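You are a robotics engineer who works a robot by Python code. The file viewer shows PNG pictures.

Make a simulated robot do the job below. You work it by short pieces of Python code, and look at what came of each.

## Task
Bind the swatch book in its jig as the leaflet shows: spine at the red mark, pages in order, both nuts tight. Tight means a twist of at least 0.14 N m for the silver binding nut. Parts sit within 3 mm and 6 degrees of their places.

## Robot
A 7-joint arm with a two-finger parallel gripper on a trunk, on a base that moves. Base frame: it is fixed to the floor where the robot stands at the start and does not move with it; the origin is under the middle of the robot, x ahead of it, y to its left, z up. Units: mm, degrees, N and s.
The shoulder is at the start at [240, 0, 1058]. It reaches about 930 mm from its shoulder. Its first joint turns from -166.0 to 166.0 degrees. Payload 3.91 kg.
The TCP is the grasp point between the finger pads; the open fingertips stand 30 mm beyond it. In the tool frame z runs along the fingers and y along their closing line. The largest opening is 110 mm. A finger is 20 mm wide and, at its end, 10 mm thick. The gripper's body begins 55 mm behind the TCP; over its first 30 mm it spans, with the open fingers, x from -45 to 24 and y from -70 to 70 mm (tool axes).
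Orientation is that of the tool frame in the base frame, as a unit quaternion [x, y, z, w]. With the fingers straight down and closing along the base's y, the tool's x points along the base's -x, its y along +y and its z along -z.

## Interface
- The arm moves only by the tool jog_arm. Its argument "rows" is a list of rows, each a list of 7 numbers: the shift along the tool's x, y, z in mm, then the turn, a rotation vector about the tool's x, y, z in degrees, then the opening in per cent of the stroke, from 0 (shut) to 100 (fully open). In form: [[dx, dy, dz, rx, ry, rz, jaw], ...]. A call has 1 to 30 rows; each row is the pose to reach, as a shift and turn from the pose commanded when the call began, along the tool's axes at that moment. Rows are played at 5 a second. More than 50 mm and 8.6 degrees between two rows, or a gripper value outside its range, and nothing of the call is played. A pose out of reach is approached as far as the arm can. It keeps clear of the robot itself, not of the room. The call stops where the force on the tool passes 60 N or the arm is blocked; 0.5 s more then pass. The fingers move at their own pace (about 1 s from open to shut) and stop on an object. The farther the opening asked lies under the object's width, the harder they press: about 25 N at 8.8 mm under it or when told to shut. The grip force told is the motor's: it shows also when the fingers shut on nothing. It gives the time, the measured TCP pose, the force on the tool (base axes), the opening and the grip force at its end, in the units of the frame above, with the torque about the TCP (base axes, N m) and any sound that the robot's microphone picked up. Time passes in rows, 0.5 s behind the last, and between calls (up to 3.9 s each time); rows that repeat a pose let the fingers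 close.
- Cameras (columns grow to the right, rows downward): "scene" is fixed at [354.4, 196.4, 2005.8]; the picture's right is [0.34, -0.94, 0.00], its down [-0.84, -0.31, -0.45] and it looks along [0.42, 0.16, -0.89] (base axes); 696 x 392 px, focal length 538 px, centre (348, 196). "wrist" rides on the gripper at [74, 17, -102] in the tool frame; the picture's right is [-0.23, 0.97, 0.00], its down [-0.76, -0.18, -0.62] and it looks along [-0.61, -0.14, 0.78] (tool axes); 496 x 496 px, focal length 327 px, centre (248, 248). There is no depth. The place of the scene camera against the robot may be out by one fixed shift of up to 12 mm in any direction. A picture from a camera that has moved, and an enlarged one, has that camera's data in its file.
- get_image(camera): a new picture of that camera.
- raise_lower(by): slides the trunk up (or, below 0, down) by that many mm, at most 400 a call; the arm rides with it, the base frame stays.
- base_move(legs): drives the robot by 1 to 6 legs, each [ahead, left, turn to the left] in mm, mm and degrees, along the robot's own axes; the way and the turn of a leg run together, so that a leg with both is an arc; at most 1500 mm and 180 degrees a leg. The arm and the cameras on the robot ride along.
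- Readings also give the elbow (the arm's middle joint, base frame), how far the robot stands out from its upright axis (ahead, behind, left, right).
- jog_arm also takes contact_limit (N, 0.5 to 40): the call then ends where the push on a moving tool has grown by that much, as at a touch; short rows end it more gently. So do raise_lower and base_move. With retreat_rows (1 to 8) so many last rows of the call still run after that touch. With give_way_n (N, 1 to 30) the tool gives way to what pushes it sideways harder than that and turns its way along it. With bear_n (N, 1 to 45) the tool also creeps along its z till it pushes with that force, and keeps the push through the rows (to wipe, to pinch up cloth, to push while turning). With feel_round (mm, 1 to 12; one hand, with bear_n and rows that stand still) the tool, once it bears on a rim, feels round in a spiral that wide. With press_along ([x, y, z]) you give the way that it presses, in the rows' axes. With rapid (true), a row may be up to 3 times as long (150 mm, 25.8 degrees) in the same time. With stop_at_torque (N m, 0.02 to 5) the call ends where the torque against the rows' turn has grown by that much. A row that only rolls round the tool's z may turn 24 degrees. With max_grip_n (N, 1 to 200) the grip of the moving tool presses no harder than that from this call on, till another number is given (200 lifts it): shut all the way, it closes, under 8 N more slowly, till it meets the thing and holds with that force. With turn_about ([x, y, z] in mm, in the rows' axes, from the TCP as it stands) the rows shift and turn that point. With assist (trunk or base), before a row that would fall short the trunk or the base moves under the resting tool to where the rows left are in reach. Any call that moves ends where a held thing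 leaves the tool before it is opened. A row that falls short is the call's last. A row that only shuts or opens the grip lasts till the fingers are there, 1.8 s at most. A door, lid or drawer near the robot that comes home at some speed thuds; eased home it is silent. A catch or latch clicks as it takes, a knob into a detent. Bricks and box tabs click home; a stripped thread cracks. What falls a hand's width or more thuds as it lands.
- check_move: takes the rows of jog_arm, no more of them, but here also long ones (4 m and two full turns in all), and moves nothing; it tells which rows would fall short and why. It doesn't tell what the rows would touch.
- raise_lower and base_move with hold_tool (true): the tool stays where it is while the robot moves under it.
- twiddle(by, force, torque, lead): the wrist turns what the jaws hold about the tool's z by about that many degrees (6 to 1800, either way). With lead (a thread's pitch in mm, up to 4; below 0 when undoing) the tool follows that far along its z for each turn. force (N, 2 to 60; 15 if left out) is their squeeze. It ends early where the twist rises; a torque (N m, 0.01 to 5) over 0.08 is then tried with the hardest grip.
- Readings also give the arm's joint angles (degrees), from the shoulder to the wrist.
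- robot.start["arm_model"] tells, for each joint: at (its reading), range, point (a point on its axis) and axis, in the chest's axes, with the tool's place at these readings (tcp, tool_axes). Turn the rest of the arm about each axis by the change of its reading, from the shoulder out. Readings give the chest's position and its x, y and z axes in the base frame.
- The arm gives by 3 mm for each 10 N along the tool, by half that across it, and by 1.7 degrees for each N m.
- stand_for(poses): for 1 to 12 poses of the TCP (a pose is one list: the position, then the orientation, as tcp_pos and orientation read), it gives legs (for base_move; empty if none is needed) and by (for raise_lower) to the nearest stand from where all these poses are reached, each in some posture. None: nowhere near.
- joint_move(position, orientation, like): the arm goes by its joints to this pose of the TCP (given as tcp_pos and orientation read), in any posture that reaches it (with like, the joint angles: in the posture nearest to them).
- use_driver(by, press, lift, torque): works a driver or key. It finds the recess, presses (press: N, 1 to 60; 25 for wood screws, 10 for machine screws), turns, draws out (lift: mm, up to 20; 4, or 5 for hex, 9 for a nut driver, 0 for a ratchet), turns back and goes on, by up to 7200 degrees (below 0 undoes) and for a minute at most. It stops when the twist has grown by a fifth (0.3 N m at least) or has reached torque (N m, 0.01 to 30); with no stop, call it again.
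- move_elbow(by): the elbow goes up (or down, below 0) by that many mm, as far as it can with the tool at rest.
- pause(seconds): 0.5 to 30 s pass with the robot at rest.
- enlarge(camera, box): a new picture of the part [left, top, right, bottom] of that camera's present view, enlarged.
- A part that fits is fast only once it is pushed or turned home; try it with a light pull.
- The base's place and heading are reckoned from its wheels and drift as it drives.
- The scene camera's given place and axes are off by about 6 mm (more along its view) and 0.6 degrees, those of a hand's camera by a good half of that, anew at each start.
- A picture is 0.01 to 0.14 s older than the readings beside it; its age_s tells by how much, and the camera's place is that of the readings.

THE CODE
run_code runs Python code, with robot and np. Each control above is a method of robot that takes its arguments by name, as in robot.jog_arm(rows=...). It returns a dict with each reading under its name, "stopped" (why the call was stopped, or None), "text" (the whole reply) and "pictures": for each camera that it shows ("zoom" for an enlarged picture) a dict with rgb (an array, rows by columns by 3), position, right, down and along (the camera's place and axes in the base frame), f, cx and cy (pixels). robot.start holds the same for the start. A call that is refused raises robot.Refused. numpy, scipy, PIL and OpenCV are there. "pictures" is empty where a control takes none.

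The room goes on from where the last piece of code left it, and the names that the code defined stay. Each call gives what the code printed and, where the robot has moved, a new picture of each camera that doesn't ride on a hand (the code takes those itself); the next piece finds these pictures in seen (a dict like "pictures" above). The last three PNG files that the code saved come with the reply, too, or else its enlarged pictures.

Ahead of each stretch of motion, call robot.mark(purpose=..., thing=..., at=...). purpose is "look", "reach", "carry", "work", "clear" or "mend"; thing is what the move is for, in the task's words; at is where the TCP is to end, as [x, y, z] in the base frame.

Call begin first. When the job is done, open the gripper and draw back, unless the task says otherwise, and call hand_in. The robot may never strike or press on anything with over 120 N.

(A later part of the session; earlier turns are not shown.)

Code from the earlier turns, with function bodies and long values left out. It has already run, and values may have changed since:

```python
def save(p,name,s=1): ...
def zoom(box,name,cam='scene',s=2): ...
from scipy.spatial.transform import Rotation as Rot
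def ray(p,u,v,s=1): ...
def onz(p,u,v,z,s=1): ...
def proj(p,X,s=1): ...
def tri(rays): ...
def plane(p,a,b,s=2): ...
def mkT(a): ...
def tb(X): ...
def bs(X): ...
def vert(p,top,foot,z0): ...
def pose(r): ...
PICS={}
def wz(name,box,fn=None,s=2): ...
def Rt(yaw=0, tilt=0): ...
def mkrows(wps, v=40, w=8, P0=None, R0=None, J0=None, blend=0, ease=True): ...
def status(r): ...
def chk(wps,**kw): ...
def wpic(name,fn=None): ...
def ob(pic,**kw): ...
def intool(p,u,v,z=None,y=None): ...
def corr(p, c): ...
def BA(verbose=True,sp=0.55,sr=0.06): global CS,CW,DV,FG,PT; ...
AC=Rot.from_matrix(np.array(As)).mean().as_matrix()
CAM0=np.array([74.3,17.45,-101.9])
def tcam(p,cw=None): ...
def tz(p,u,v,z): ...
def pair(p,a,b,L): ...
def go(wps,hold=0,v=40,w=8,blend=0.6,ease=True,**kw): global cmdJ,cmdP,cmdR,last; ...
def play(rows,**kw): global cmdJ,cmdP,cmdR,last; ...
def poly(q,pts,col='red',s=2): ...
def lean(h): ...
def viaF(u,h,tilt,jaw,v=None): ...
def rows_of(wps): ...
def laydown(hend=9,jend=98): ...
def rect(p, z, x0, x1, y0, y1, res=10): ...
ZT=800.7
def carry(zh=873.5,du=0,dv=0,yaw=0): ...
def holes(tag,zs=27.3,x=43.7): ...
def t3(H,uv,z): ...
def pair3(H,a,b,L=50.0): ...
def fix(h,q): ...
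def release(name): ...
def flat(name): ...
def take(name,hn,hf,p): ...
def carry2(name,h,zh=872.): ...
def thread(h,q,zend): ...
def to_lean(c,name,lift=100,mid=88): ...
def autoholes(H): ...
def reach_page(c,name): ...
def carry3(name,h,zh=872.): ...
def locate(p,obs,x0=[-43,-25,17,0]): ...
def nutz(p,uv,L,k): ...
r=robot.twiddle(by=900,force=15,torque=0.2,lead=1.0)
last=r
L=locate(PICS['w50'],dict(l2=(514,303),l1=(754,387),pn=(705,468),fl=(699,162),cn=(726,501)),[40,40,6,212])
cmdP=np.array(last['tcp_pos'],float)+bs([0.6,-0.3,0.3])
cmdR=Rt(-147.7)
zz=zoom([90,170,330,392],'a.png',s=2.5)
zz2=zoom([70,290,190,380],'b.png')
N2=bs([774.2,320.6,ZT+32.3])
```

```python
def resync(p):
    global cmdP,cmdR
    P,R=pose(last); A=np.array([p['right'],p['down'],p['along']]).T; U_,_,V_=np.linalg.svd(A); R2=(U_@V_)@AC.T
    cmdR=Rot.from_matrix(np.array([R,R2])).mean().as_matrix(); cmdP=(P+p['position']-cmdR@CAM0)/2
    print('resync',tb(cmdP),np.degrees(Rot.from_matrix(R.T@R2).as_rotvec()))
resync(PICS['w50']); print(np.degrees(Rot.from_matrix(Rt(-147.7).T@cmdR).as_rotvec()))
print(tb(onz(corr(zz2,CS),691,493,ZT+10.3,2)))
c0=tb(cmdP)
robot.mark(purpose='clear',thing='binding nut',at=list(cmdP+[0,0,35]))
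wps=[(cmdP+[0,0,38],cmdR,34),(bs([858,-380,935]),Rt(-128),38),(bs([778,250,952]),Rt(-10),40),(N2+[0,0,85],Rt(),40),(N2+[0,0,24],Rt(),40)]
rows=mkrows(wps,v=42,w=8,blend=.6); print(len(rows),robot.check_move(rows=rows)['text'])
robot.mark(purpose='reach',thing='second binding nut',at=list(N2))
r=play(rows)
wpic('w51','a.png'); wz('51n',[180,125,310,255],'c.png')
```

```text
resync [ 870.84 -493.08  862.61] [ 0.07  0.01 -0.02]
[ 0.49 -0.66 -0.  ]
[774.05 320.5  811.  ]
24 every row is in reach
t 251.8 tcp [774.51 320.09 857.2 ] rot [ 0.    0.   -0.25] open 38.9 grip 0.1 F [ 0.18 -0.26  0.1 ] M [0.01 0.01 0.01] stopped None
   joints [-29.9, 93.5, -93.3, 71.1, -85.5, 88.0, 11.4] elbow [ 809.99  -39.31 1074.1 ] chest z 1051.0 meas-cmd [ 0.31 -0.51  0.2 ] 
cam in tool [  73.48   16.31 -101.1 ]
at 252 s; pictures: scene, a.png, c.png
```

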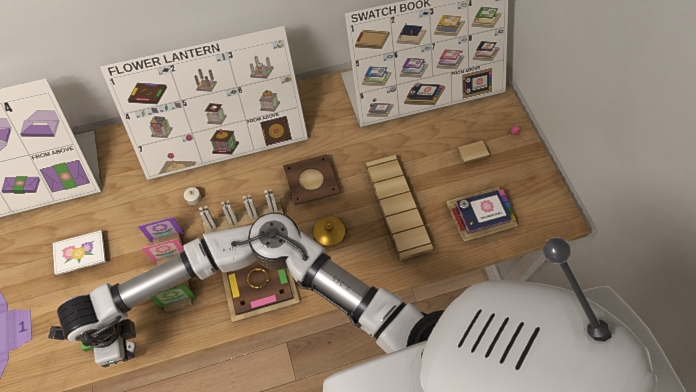

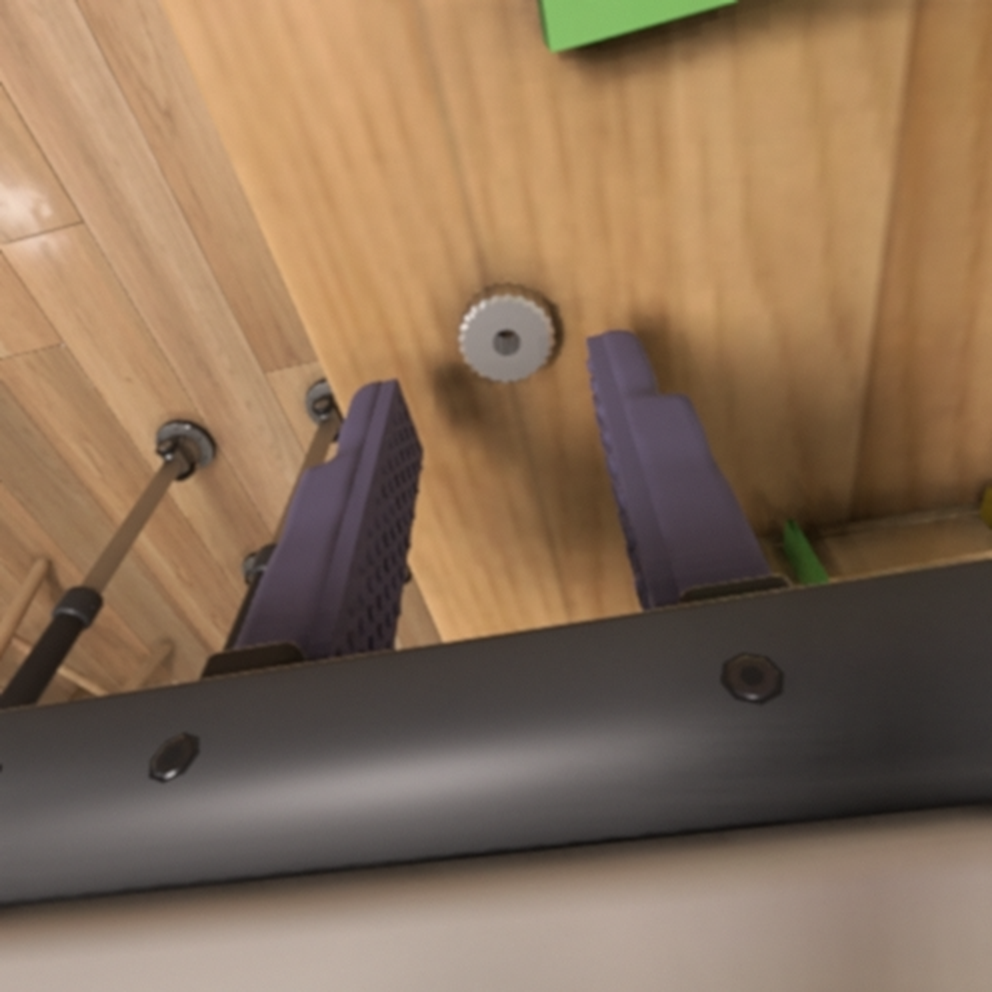

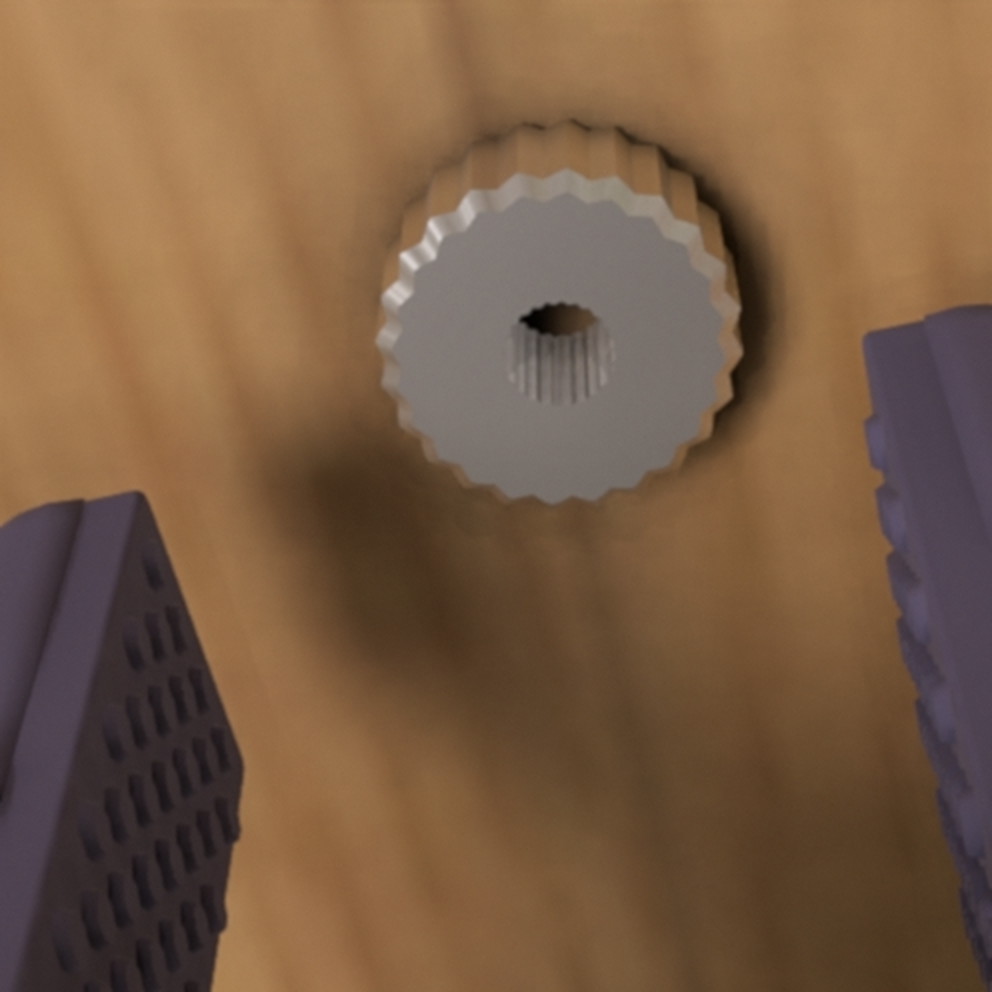

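```python
p=PICS['51n']; zt=856.8-ZT
c=tz(p,561,353,zt-10.1); print(c,'dia',np.linalg.norm(tz(p,376,339,zt-9)-tz(p,744,352,zt-9)))
P=cmdP+cmdR@np.array([c[0],c[1],0]); P[2]=ZT+32.2
r=go([(P+[0,0,9],cmdR,36),(P,cmdR,34)],v=12)
wz('52n',[195,150,295,250],'b.png')
r=go([(cmdP,cmdR,0)],max_grip_n=18)
wpic('w53'); wz('53n',[195,150,295,250],'c.png')
```

```text
[ 5.29  2.94 46.  ] dia 22.747741772451768
t 253.7 tcp [777.   324.46 832.6 ] rot [-0.05  0.1  -0.25] open 33.9 grip 0.1 F [0.38 0.34 0.5 ] M [-0.06  0.03  0.  ] stopped None
   joints [-31.1, 91.7, -94.5, 68.8, -86.6, 86.4, 10.3] elbow [ 809.   -34.6 1057.6] chest z 1051.0 meas-cmd [-0.14 -1.43 -0.3 ] 
t 255.4 tcp [777.   324.46 832.6 ] rot [ 0.05  0.15 -0.25] open 20.1 grip 15.0 F [-0.42 -0.56 -0.5 ] M [ 0.02 -0.01 -0.03] stopped None
   joints [-31.1, 91.7, -94.5, 68.8, -86.6, 86.4, 10.3] elbow [ 809.   -34.6 1057.6] chest z 1051.0 meas-cmd [-0.14 -1.43 -0.3 ] 
    ['mean force: [0.05, 0.02, -0.15]']
cam in tool [  75.79   17.91 -102.48]
at 255 s; pictures: scene, b.png, c.png
```

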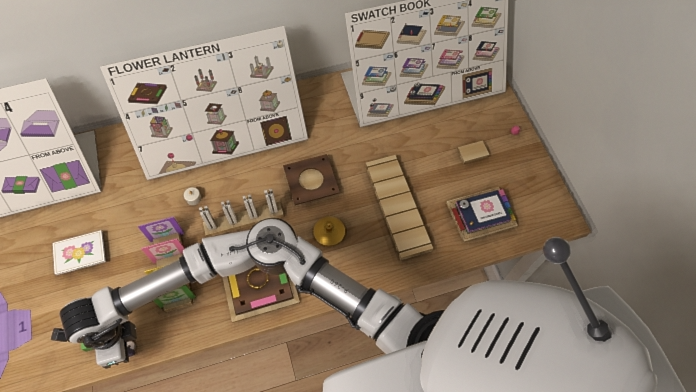

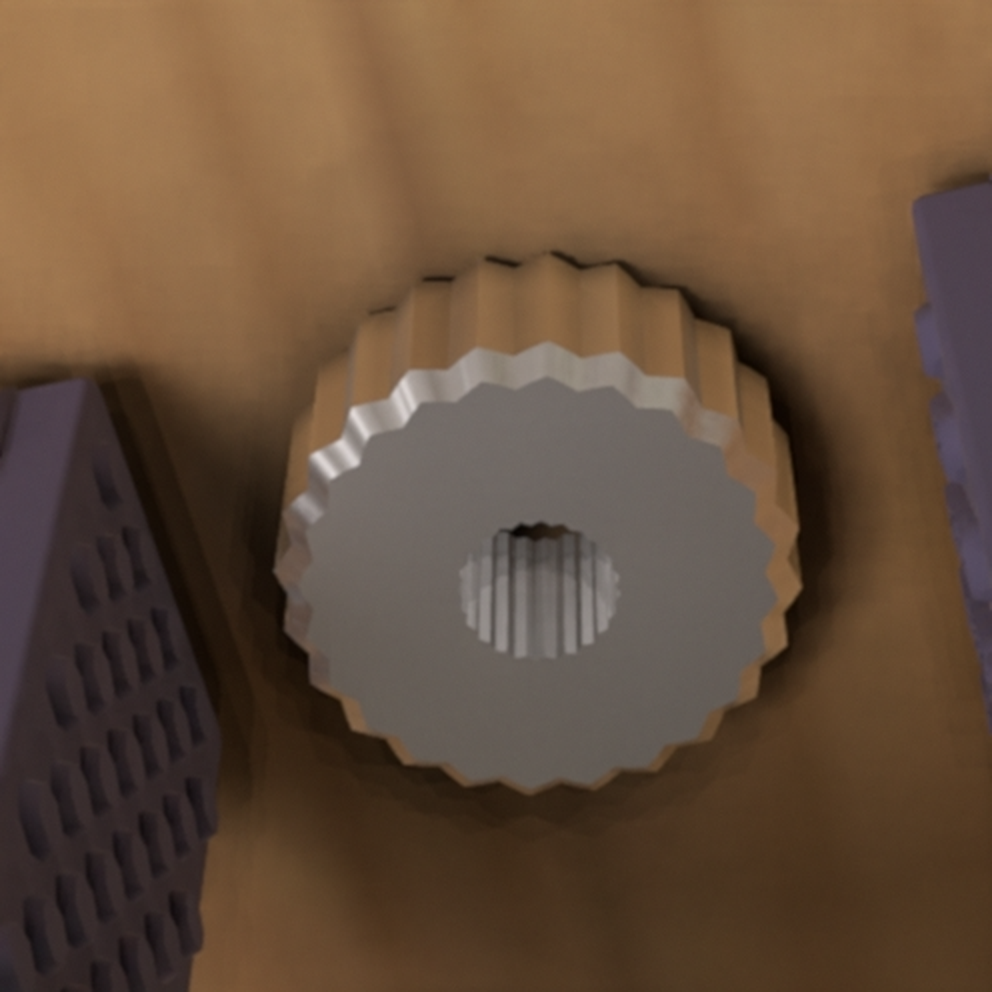

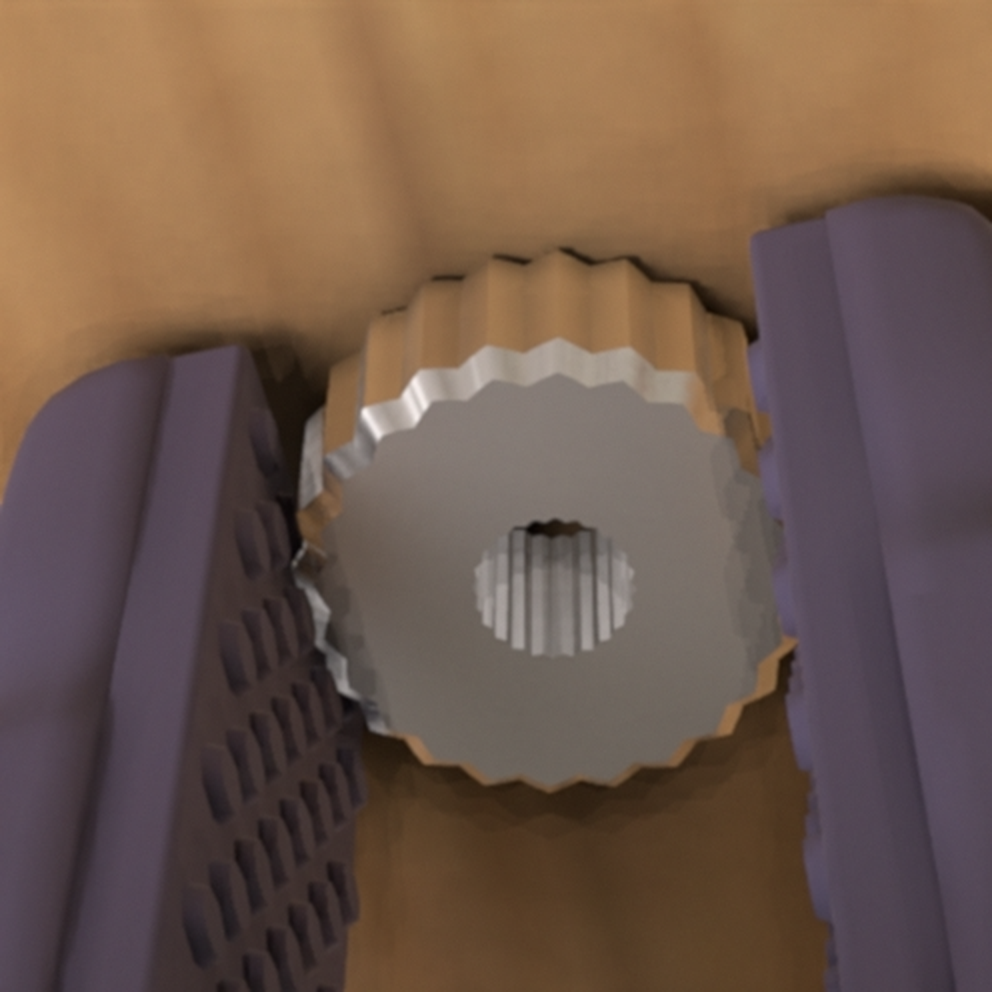

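```python
nc=tz(PICS['53n'],555,588,21.6); print(nc)
P=bs([820.6-nc[1],-493.0-nc[0],874.5]); c0=tb(cmdP)
robot.mark(purpose='carry',thing='second binding nut',at=[P[0],P[1],867])
wps=[(bs([c0[0],c0[1],915]),Rt(),0),(bs([778,265,950]),Rt(),0),(bs([808,0,945]),Rt(),0),(bs([830,-250,925]),Rt(),0),(P+[0,0,26],Rt(),0),(P,Rt(),0)]
rows=mkrows(wps,v=40,blend=.6); print(len(rows),robot.check_move(rows=rows)['text'])
r=play(rows)
wpic('w54','a.png'); wz('54n',[170,100,410,340],'c.png')
```

```text
[-0.01  0.32 21.6 ]
25 every row is in reach
t 260.9 tcp [ 818.36 -492.85  874.  ] rot [-0.15  0.05 -0.25] open 20.1 grip 14.2 F [ 0.76 -0.32 -0.4 ] M [ 0.03  0.01 -0.01] stopped None
   joints [101.8, 87.5, -84.0, 126.4, -88.5, 96.4, -64.8] elbow [ 483.09 -612.73 1041.5 ] chest z 1050.8 meas-cmd [-1.93  0.14 -0.5 ] 
cam in tool [  73.81   18.28 -102.61]
at 261 s; pictures: scene, a.png, c.png
```

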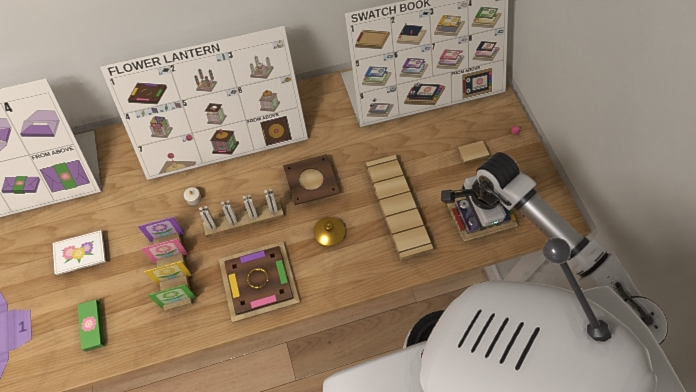

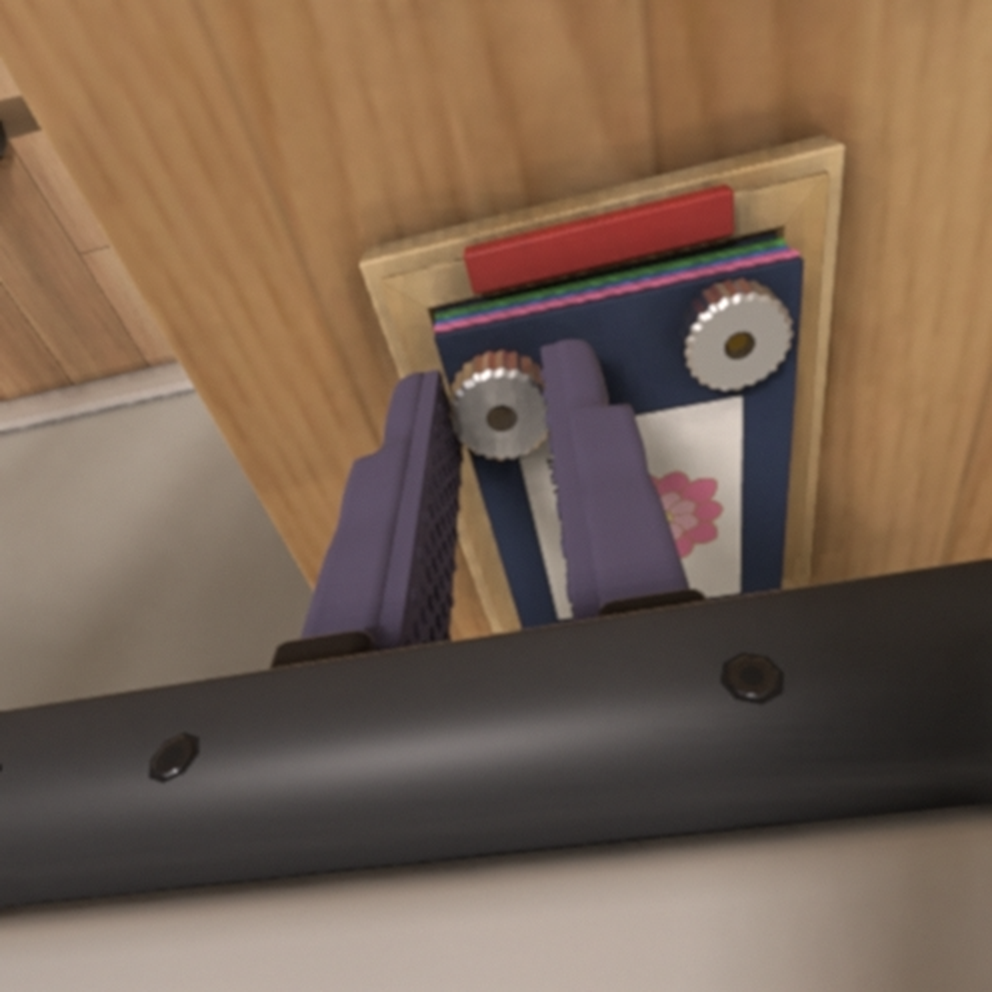

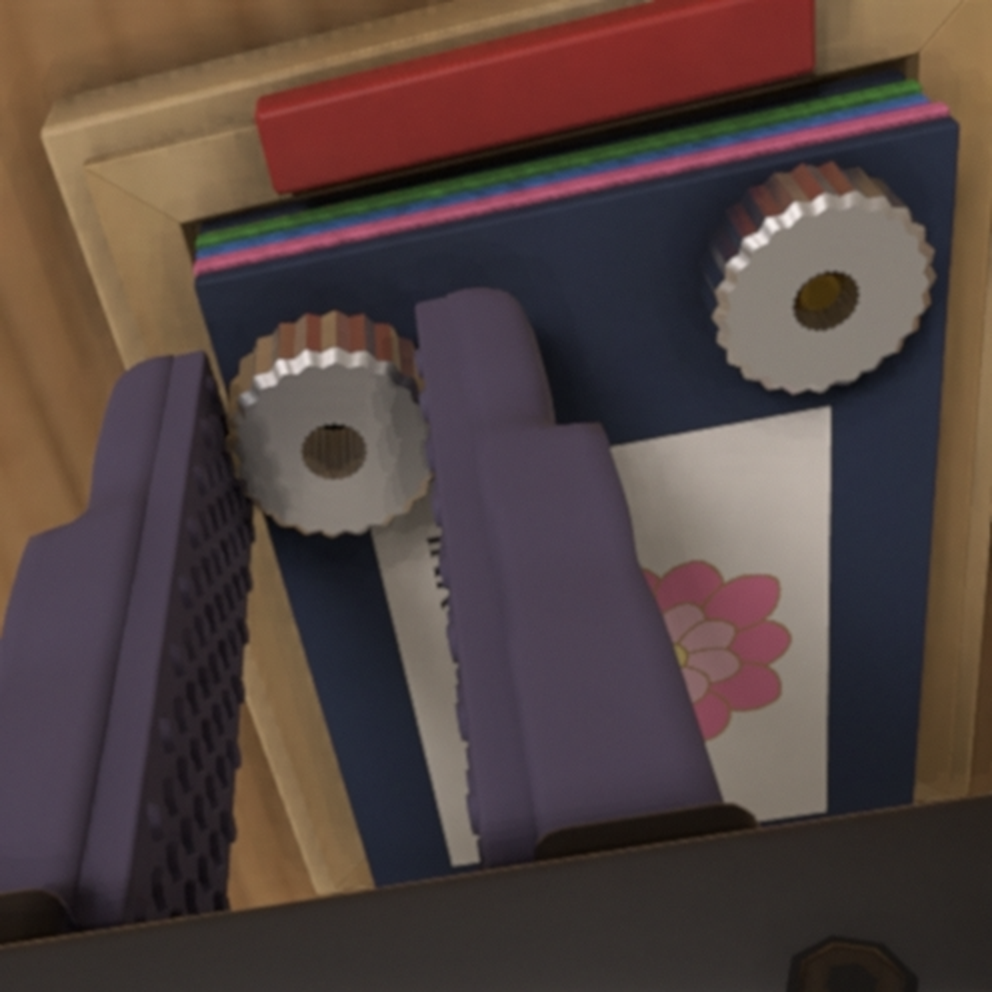

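```python
L=locate(PICS['54n'],dict(cn=(196,289),cf=(958,126),l2=(830,406),l3=(826,810),pf=(819,292)),[-43,25,17,0]); print(L['pn'],L['pf'],L['l1'])
nutz(PICS['54n'],(826,300),L,'pf'); print(tz(PICS['54n'],334,451,21.6))
```

```text
fit [-43.7   27.96  17.36   0.65] res [-0.97  0.83 -0.21 -0.76 -1.18  0.23 -0.83 -1.9   2.77  1.12]
[-0.89  2.62 35.56] [-1.03 52.62 35.56] [-20.03  -0.71  43.76]
nut top [-1.05 52.6  33.96] over cover 9.805232607521361
[ 0.09  0.28 21.6 ]
at 261 s; pictures: none, as the robot has not moved
```

```python
P1=cmdP+cmdR@np.array([-1.1,2.1,2.0])
r=play(rows_of([(P1,cmdR,0)]))
wpic('w55'); wz('55n',[170,100,410,340],'c.png')
```

```text
t 261.4 tcp [ 820.85 -494.69  871.4 ] rot [ 0.05  0.15 -0.25] open 20.1 grip 15.5 F [0.74 0.32 0.1 ] M [ 0.03 -0.01  0.  ] stopped None
   joints [101.5, 87.4, -84.3, 126.0, -88.7, 96.3, -65.0] elbow [ 482.23 -612.72 1039.3 ] chest z 1050.7 meas-cmd [-1.53 -0.6  -1.1 ] 
cam in tool [  75.04   17.24 -102.38]
at 261 s; pictures: scene, c.png
```

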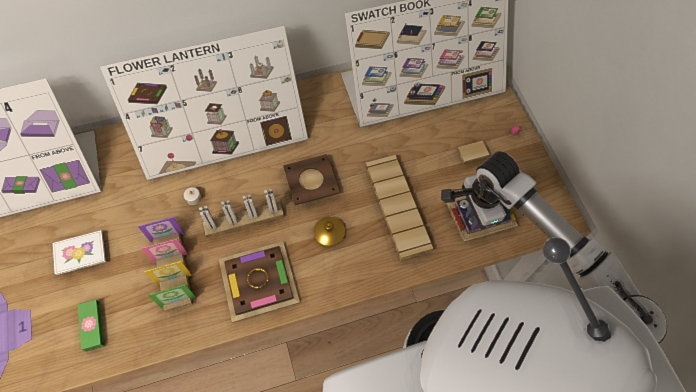

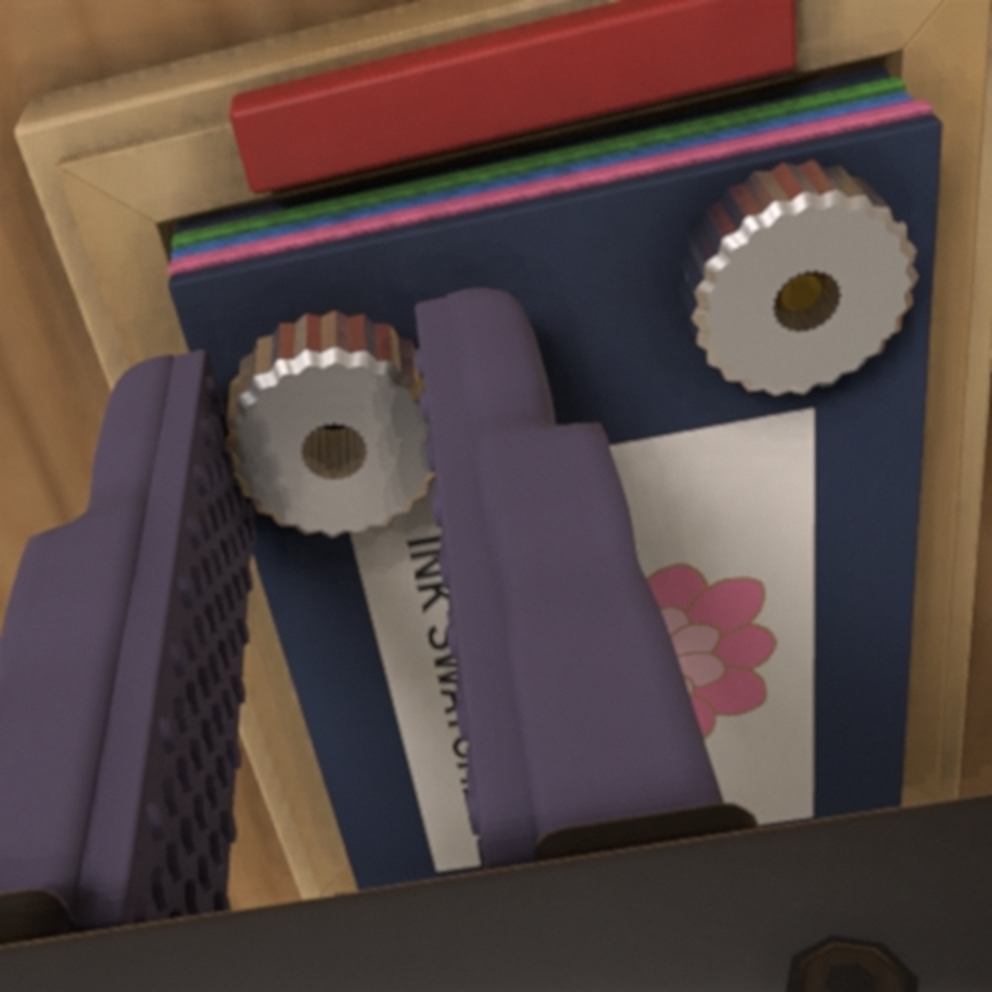

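```python
L=locate(PICS['55n'],dict(cn=(170,289),cf=(941,124),l2=(814,408),l3=(813,817),pf=(800,293)),[-43,25,17,0]); print(L['pn'],L['pf'],L['l1'])
d=L['pn'][:2]-np.array([0.3,0.3]); print(d); assert np.linalg.norm(d)<1.2
P1=cmdP+cmdR@np.array([0.7*d[0],0.7*d[1],0])
r=play(rows_of([(P1+[0,0,-k],cmdR,0) for k in (1.2,2.6,4,5.5,7,8.5,10)]),contact_limit=3)
wpic('w56'); wz('56n',[170,100,410,340],'c.png')
```

```text
fit [-42.23  25.5   15.32   0.68] res [-1.46  1.22  0.15 -0.52 -1.55  0.48 -1.03 -2.78  3.31  0.9 ]
[ 0.6   0.19 33.52] [ 0.43 50.19 33.52] [-18.55  -3.15  41.72]
[ 0.3  -0.11]
t 262.8 tcp [ 821.31 -494.41  870.7 ] rot [ 0.    0.   -0.25] open 19.6 grip 13.7 F [-0.42 -0.06  0.6 ] M [-0.01 -0.01  0.01] stopped stopped in row 4: the force on the tool changed by as much as was asked; the commanded pose now lies on the row's line, as far along as the tool got
   joints [101.6, 87.3, -84.5, 125.9, -88.9, 96.1, -65.1] elbow [ 481.8  -612.28 1035.6 ] chest z 1050.7 meas-cmd [-1.   -0.52  0.  ] 
cam in tool [  74.25   17.62 -101.9 ]
at 263 s; pictures: scene, c.png
```

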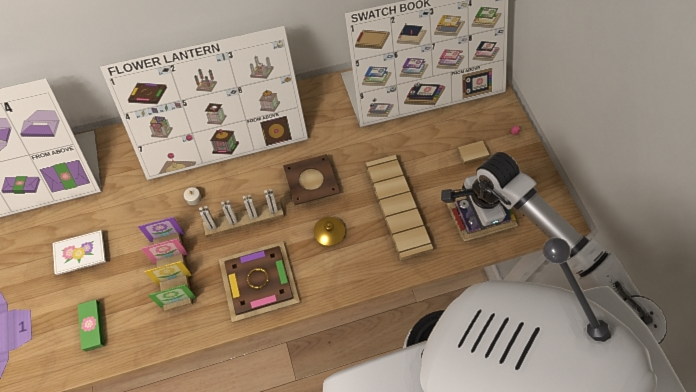

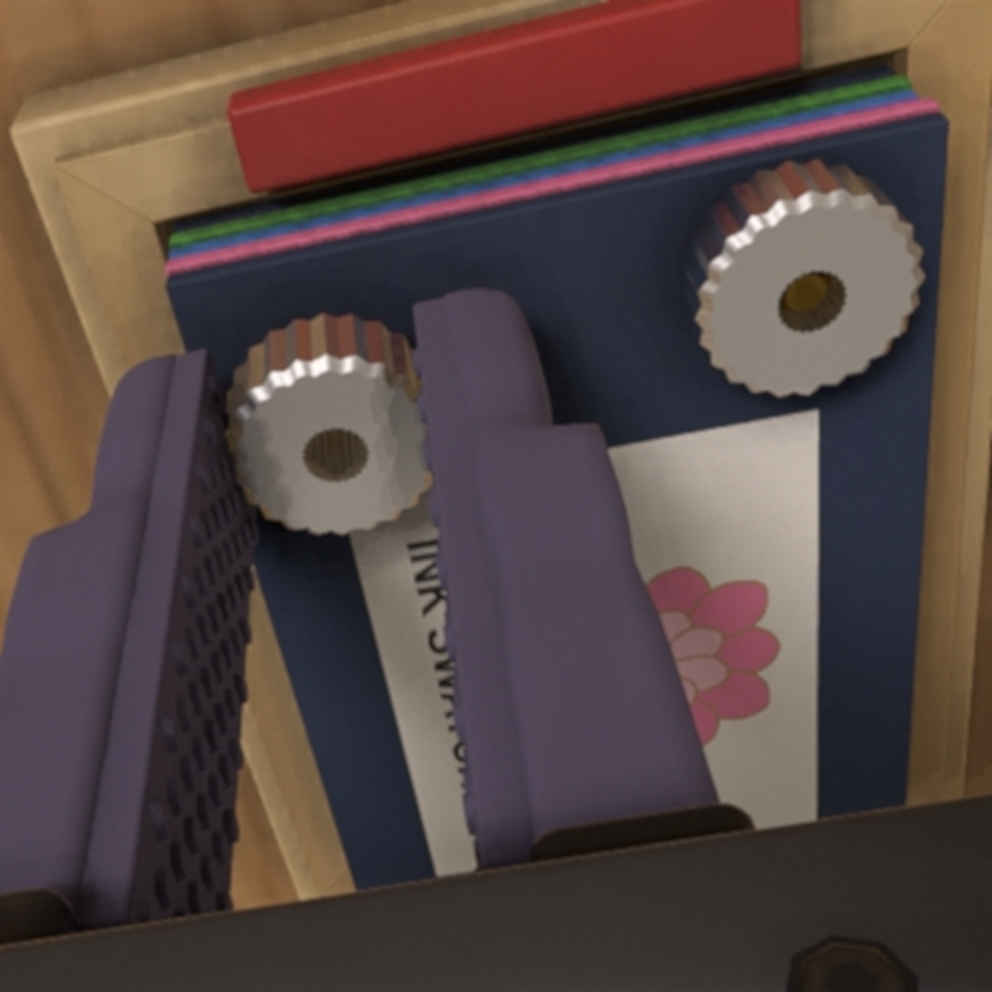

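```python
L=locate(PICS['56n'],dict(cn=(166,289),cf=(948,123),l2=(819,409),l3=(817,822),pf=(805,294)),[-43,25,17,0]); print(L['pn'],L['pf'],L['l1'])
wz('56z',[195,150,295,250],'c.png')
```

```text
fit [-41.43  25.52  13.54   0.68] res [-0.87  1.66  0.21 -1.38 -1.97  1.32 -1.43 -2.48  3.35  0.41]
[ 1.39  0.21 31.74] [ 1.22 50.21 31.74] [-17.75  -3.13  39.94]
at 263 s; pictures: c.png
```

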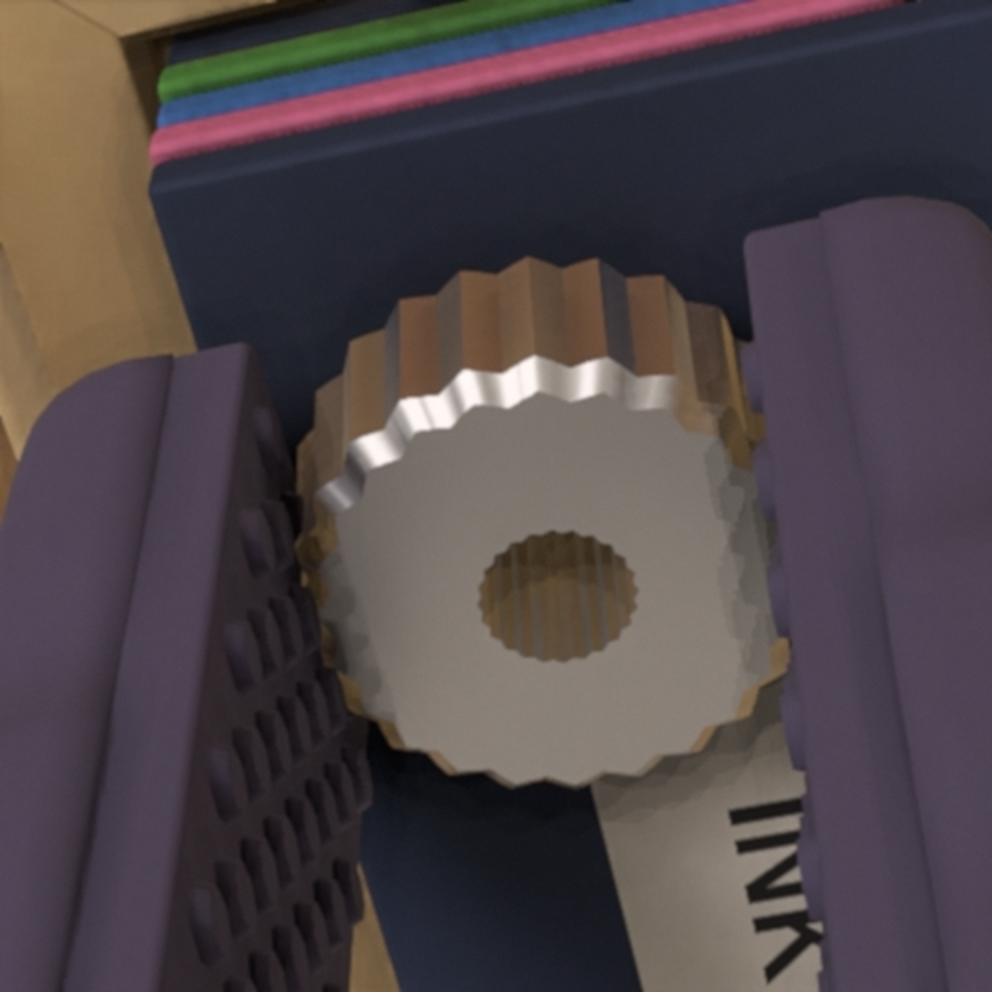

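```python
robot.mark(purpose='mend',thing='second binding nut',at=[cmdP[0],cmdP[1],867])
P1=cmdP+cmdR@np.array([1.15,0,-0.6])
r=play(rows_of([(P1,cmdR,0)]))
wpic('w57'); wz('57n',[170,100,410,340],'c.png')
```

```text
t 263.2 tcp [ 822.9 -493.6  870.3] rot [ 0.05  0.15 -0.25] open 19.6 grip 14.1 F [-1.2  -0.61 -1.  ] M [0.01 0.03 0.  ] stopped None
   joints [101.5, 87.3, -84.5, 126.0, -88.9, 96.2, -64.9] elbow [ 481.8  -612.28 1035.6 ] chest z 1050.7 meas-cmd [ 0.6  -0.86 -1.  ] 
cam in tool [  75.1    16.66 -101.88]
at 263 s; pictures: scene, c.png
```

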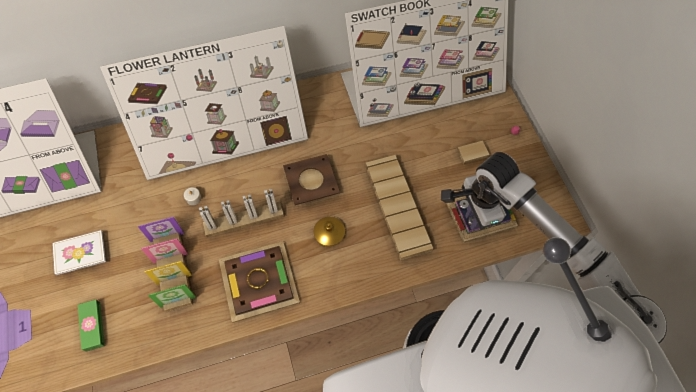

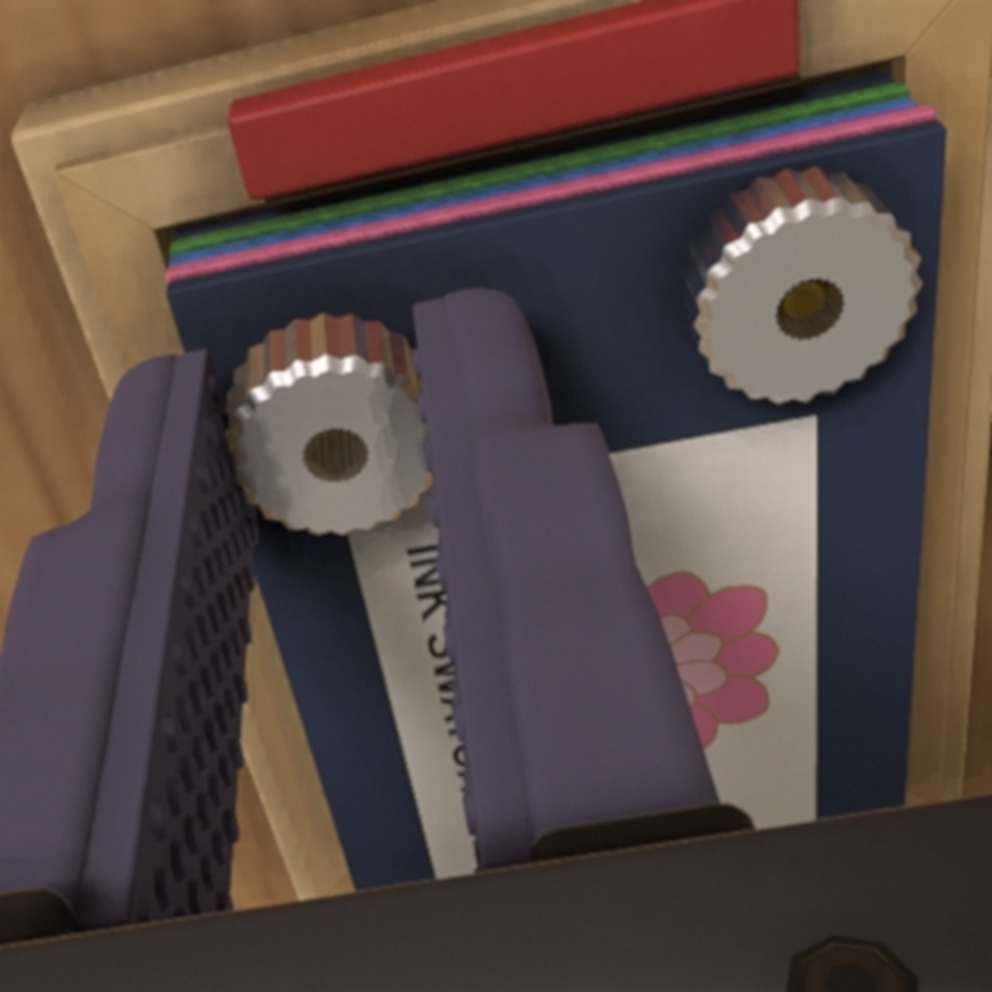

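```python
L=locate(PICS['57n'],dict(cn=(167,295),cf=(945,131),l2=(817,416),pf=(803,301)),[-43,25,17,0]); print(L['pn'],L['pf'],L['l1'])
d=L['pn'][:2]-np.array([0.35,0.3]); print(d); assert np.linalg.norm(d)<0.8
P1=cmdP+cmdR@np.array([d[0]+0.15,0.5*d[1],0])
r=play(rows_of([(P1+[0,0,-k],cmdR,0) for k in (0.8,1.6,2.6,3.6,4.6,5.6,6.6,7.6,8.6)]),contact_limit=3)
wpic('w58'); wz('58n',[170,100,410,340],'c.png'); wz('58z',[195,150,295,250],'b.png')
```

```text
fit [-42.38  25.29  14.08   0.83] res [ 0.06  0.62 -0.26 -0.67 -2.83 -0.21  2.72  0.28]
[ 0.51  0.09 32.28] [ 0.21 50.09 32.28] [-18.62  -3.3   40.48]
[ 0.16 -0.21]
t 265.2 tcp [ 821.62 -492.65  866.7 ] rot [-0.05 -0.15 -0.25] open 19.6 grip 14.0 F [-1.08  0.05  0.4 ] M [ 0.01  0.02 -0.02] stopped stopped in row 8: the force on the tool changed by as much as was asked; the commanded pose now lies on the row's line, as far along as the tool got
   joints [101.6, 87.1, -85.0, 126.4, -89.5, 95.7, -64.8] elbow [ 485.24 -611.34 1036.7 ] chest z 1050.7 meas-cmd [-0.58 -0.22  0.  ] 
cam in tool [  74.89   17.07 -102.32]
at 265 s; pictures: scene, c.png, b.png
```

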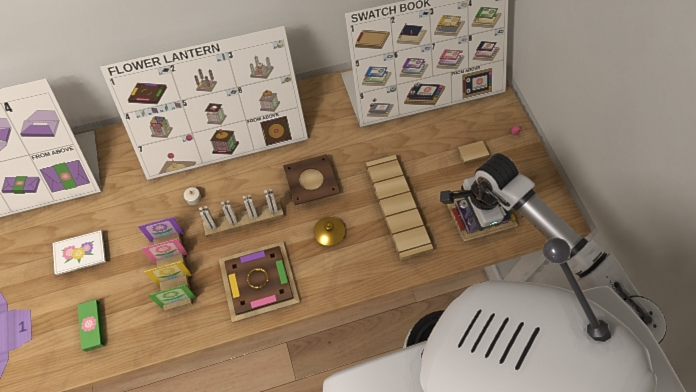

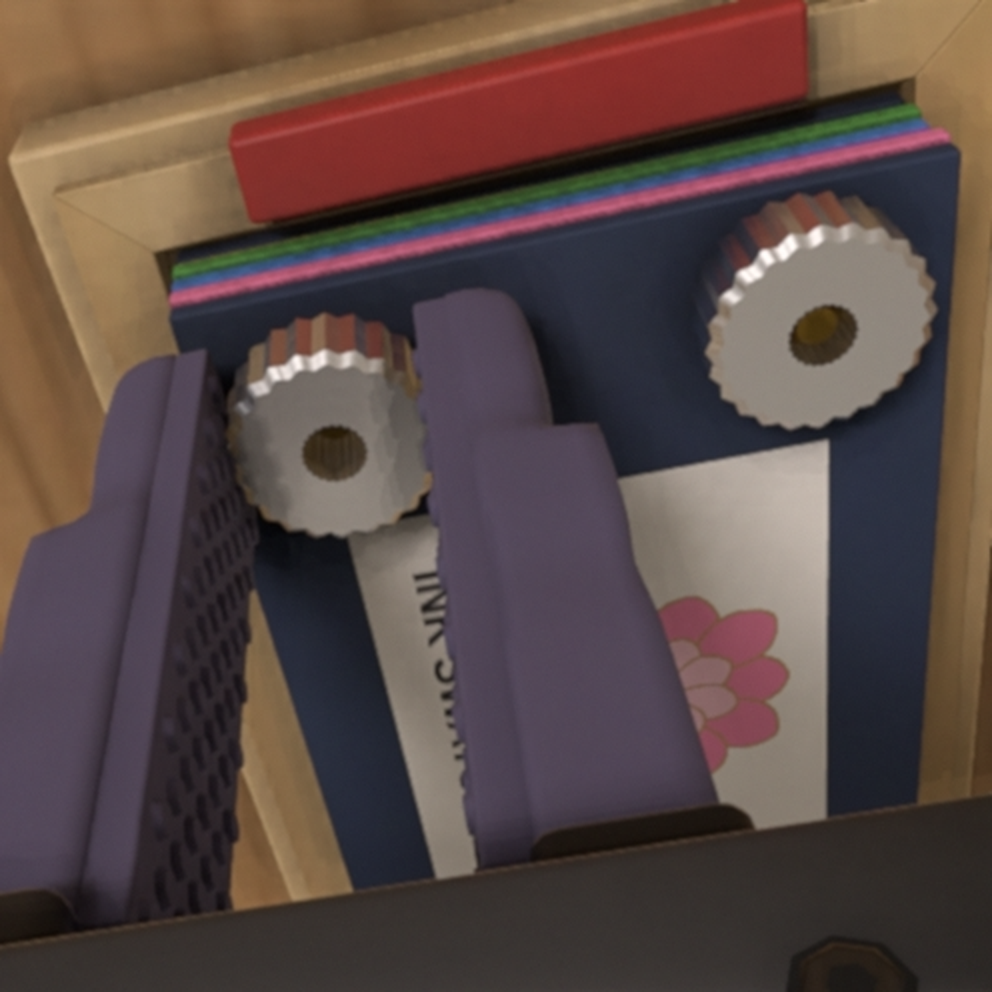

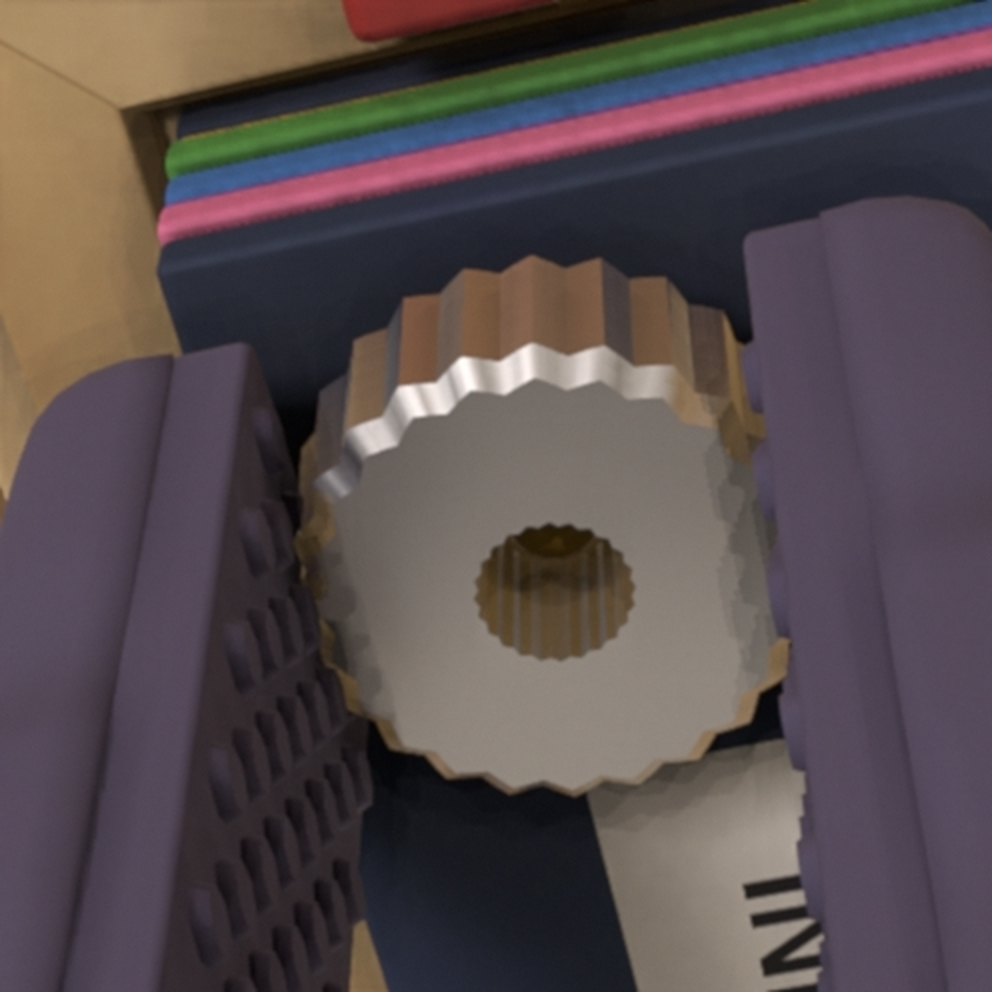

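```python
L=locate(PICS['58n'],dict(cn=(171,319),cf=(960,154),l2=(829,439),pf=(817,326),l1=(350,537)),[-43,25,17,0]); print(L['pn'],L['pf'],L['l1'])
nutz(PICS['58n'],(335,453),L,'pn')
robot.mark(purpose='work',thing='second binding nut',at=[cmdP[0],cmdP[1],862.3])
rows=[[0,0,0,0,0,a,0] for a in (8,24,42,60,78,96,112,120)]
r=robot.jog_arm(rows=rows,bear_n=4,stop_at_torque=0.12,max_grip_n=200); last=r; status(r); print(r['text'])
wpic('w59','a.png')
```

```text
fit [-43.86  26.06  10.6    0.36] res [ 1.05  5.45  0.22 -1.07 -0.87  0.59  2.75  1.01 -3.78 -6.6 ]
[-1.18  0.51 28.8 ] [-1.08 50.51 28.8 ] [-20.34  -2.72  37.  ]
nut top [-1.1   0.13 23.15] over cover 13.84760356962046
t 267.4 tcp [ 822.17 -494.42  866.4 ] rot [  -0.19   -0.25 -120.19] open 19.7 grip 24.0 F [ 0.28 -2.82  2.4 ] M [-0.06  0.1   0.04] stopped None
   joints [101.7, 89.5, -86.3, 126.2, -88.5, 93.5, 55.2] elbow [ 480.49 -610.69 1049.6 ] chest z 1050.7 meas-cmd [-0.03 -2.   -0.3 ] 
time: 267.4
tcp_pos: [955.0, 91.6, 866.4]
orientation: [0.998, 0.055, 0.001, 0.002]
force: [1.9, -2.1, 2.4]
wrist_torque: [-0.11, 0.04, 0.04]
opening: 19.7
finger_force: 24.0
joint angles: [101.7, 89.5, -86.3, 126.2, -88.5, 93.5, 55.2]
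elbow: [749.5, -205.1, 1049.6]
joints allow a turn about the tool's z of: [120.0, -220.0]
trunk travel left (down, up): [-566.0, 117.0]
robot x, y, heading: [374.0, -37.2, 36.6]
stands out: [622.0, 340.0, 340.0, 422.0]
chest position: [485.6, 45.6, 1050.7]
chest axes: [[0.8001, 0.5999, 0.0001], [-0.5999, 0.8001, 0.0001], [0.0, -0.0001, 1.0]]
cam in tool [  73.54   15.77 -101.81]
at 268 s; pictures: scene, a.png
```

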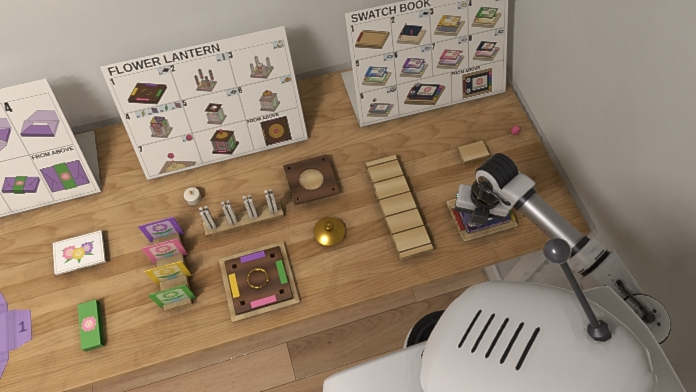

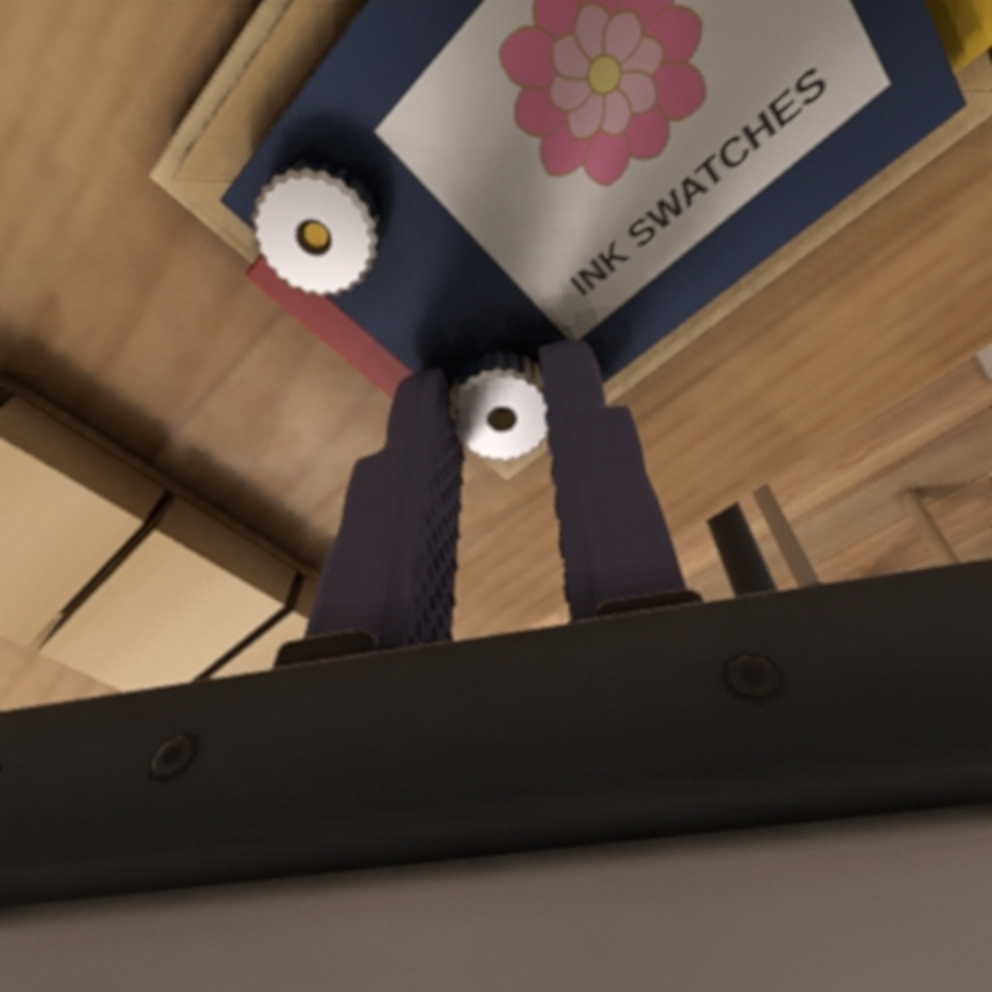

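```python
r=robot.twiddle(by=1620,force=15,torque=0.2,lead=1.0); last=r; status(r); print(r['text'])
wpic('w60','a.png'); wz('60n',[90,60,410,380],'c.png')
```

```text
t 325.7 tcp [ 821.57 -494.23  864.2 ] rot [  0.73   0.87 139.04] open 31.6 grip 0.1 F [-0.12  0.34 -0.4 ] M [ 0.04  0.01 -0.01] stopped None
   joints [101.5, 97.7, -90.4, 125.8, -83.9, 86.1, 155.4] elbow [ 482.92 -608.26 1096.9 ] chest z 1049.0 meas-cmd [-0.63 -1.81 -2.5 ] 
time: 325.7
tcp_pos: [954.4, 91.4, 864.2]
orientation: [-0.679, 0.734, -0.003, -0.007]
force: [-0.3, 0.2, -0.4]
mean force: [-0.12, -0.14, -0.14]
wrist_torque: [0.03, 0.03, -0.01]
opening: 31.6
finger_force: 0.1
joint angles: [101.5, 97.7, -90.4, 125.8, -83.9, 86.1, 155.4]
elbow: [750.0, -201.7, 1096.9]
trunk travel left (down, up): [-564.0, 118.0]
robot x, y, heading: [374.0, -37.2, 36.6]
stands out: [602.0, 340.0, 340.0, 424.0]
chest position: [485.4, 45.8, 1049.0]
chest axes: [[0.8001, 0.5999, 0.0], [-0.5999, 0.8001, 0.0], [0.0, 0.0, 1.0]]
fingers rolled: 1000.0
strokes: 7
cam in tool [  73.91   17.45 -102.26]
at 326 s; pictures: scene, a.png, c.png
```

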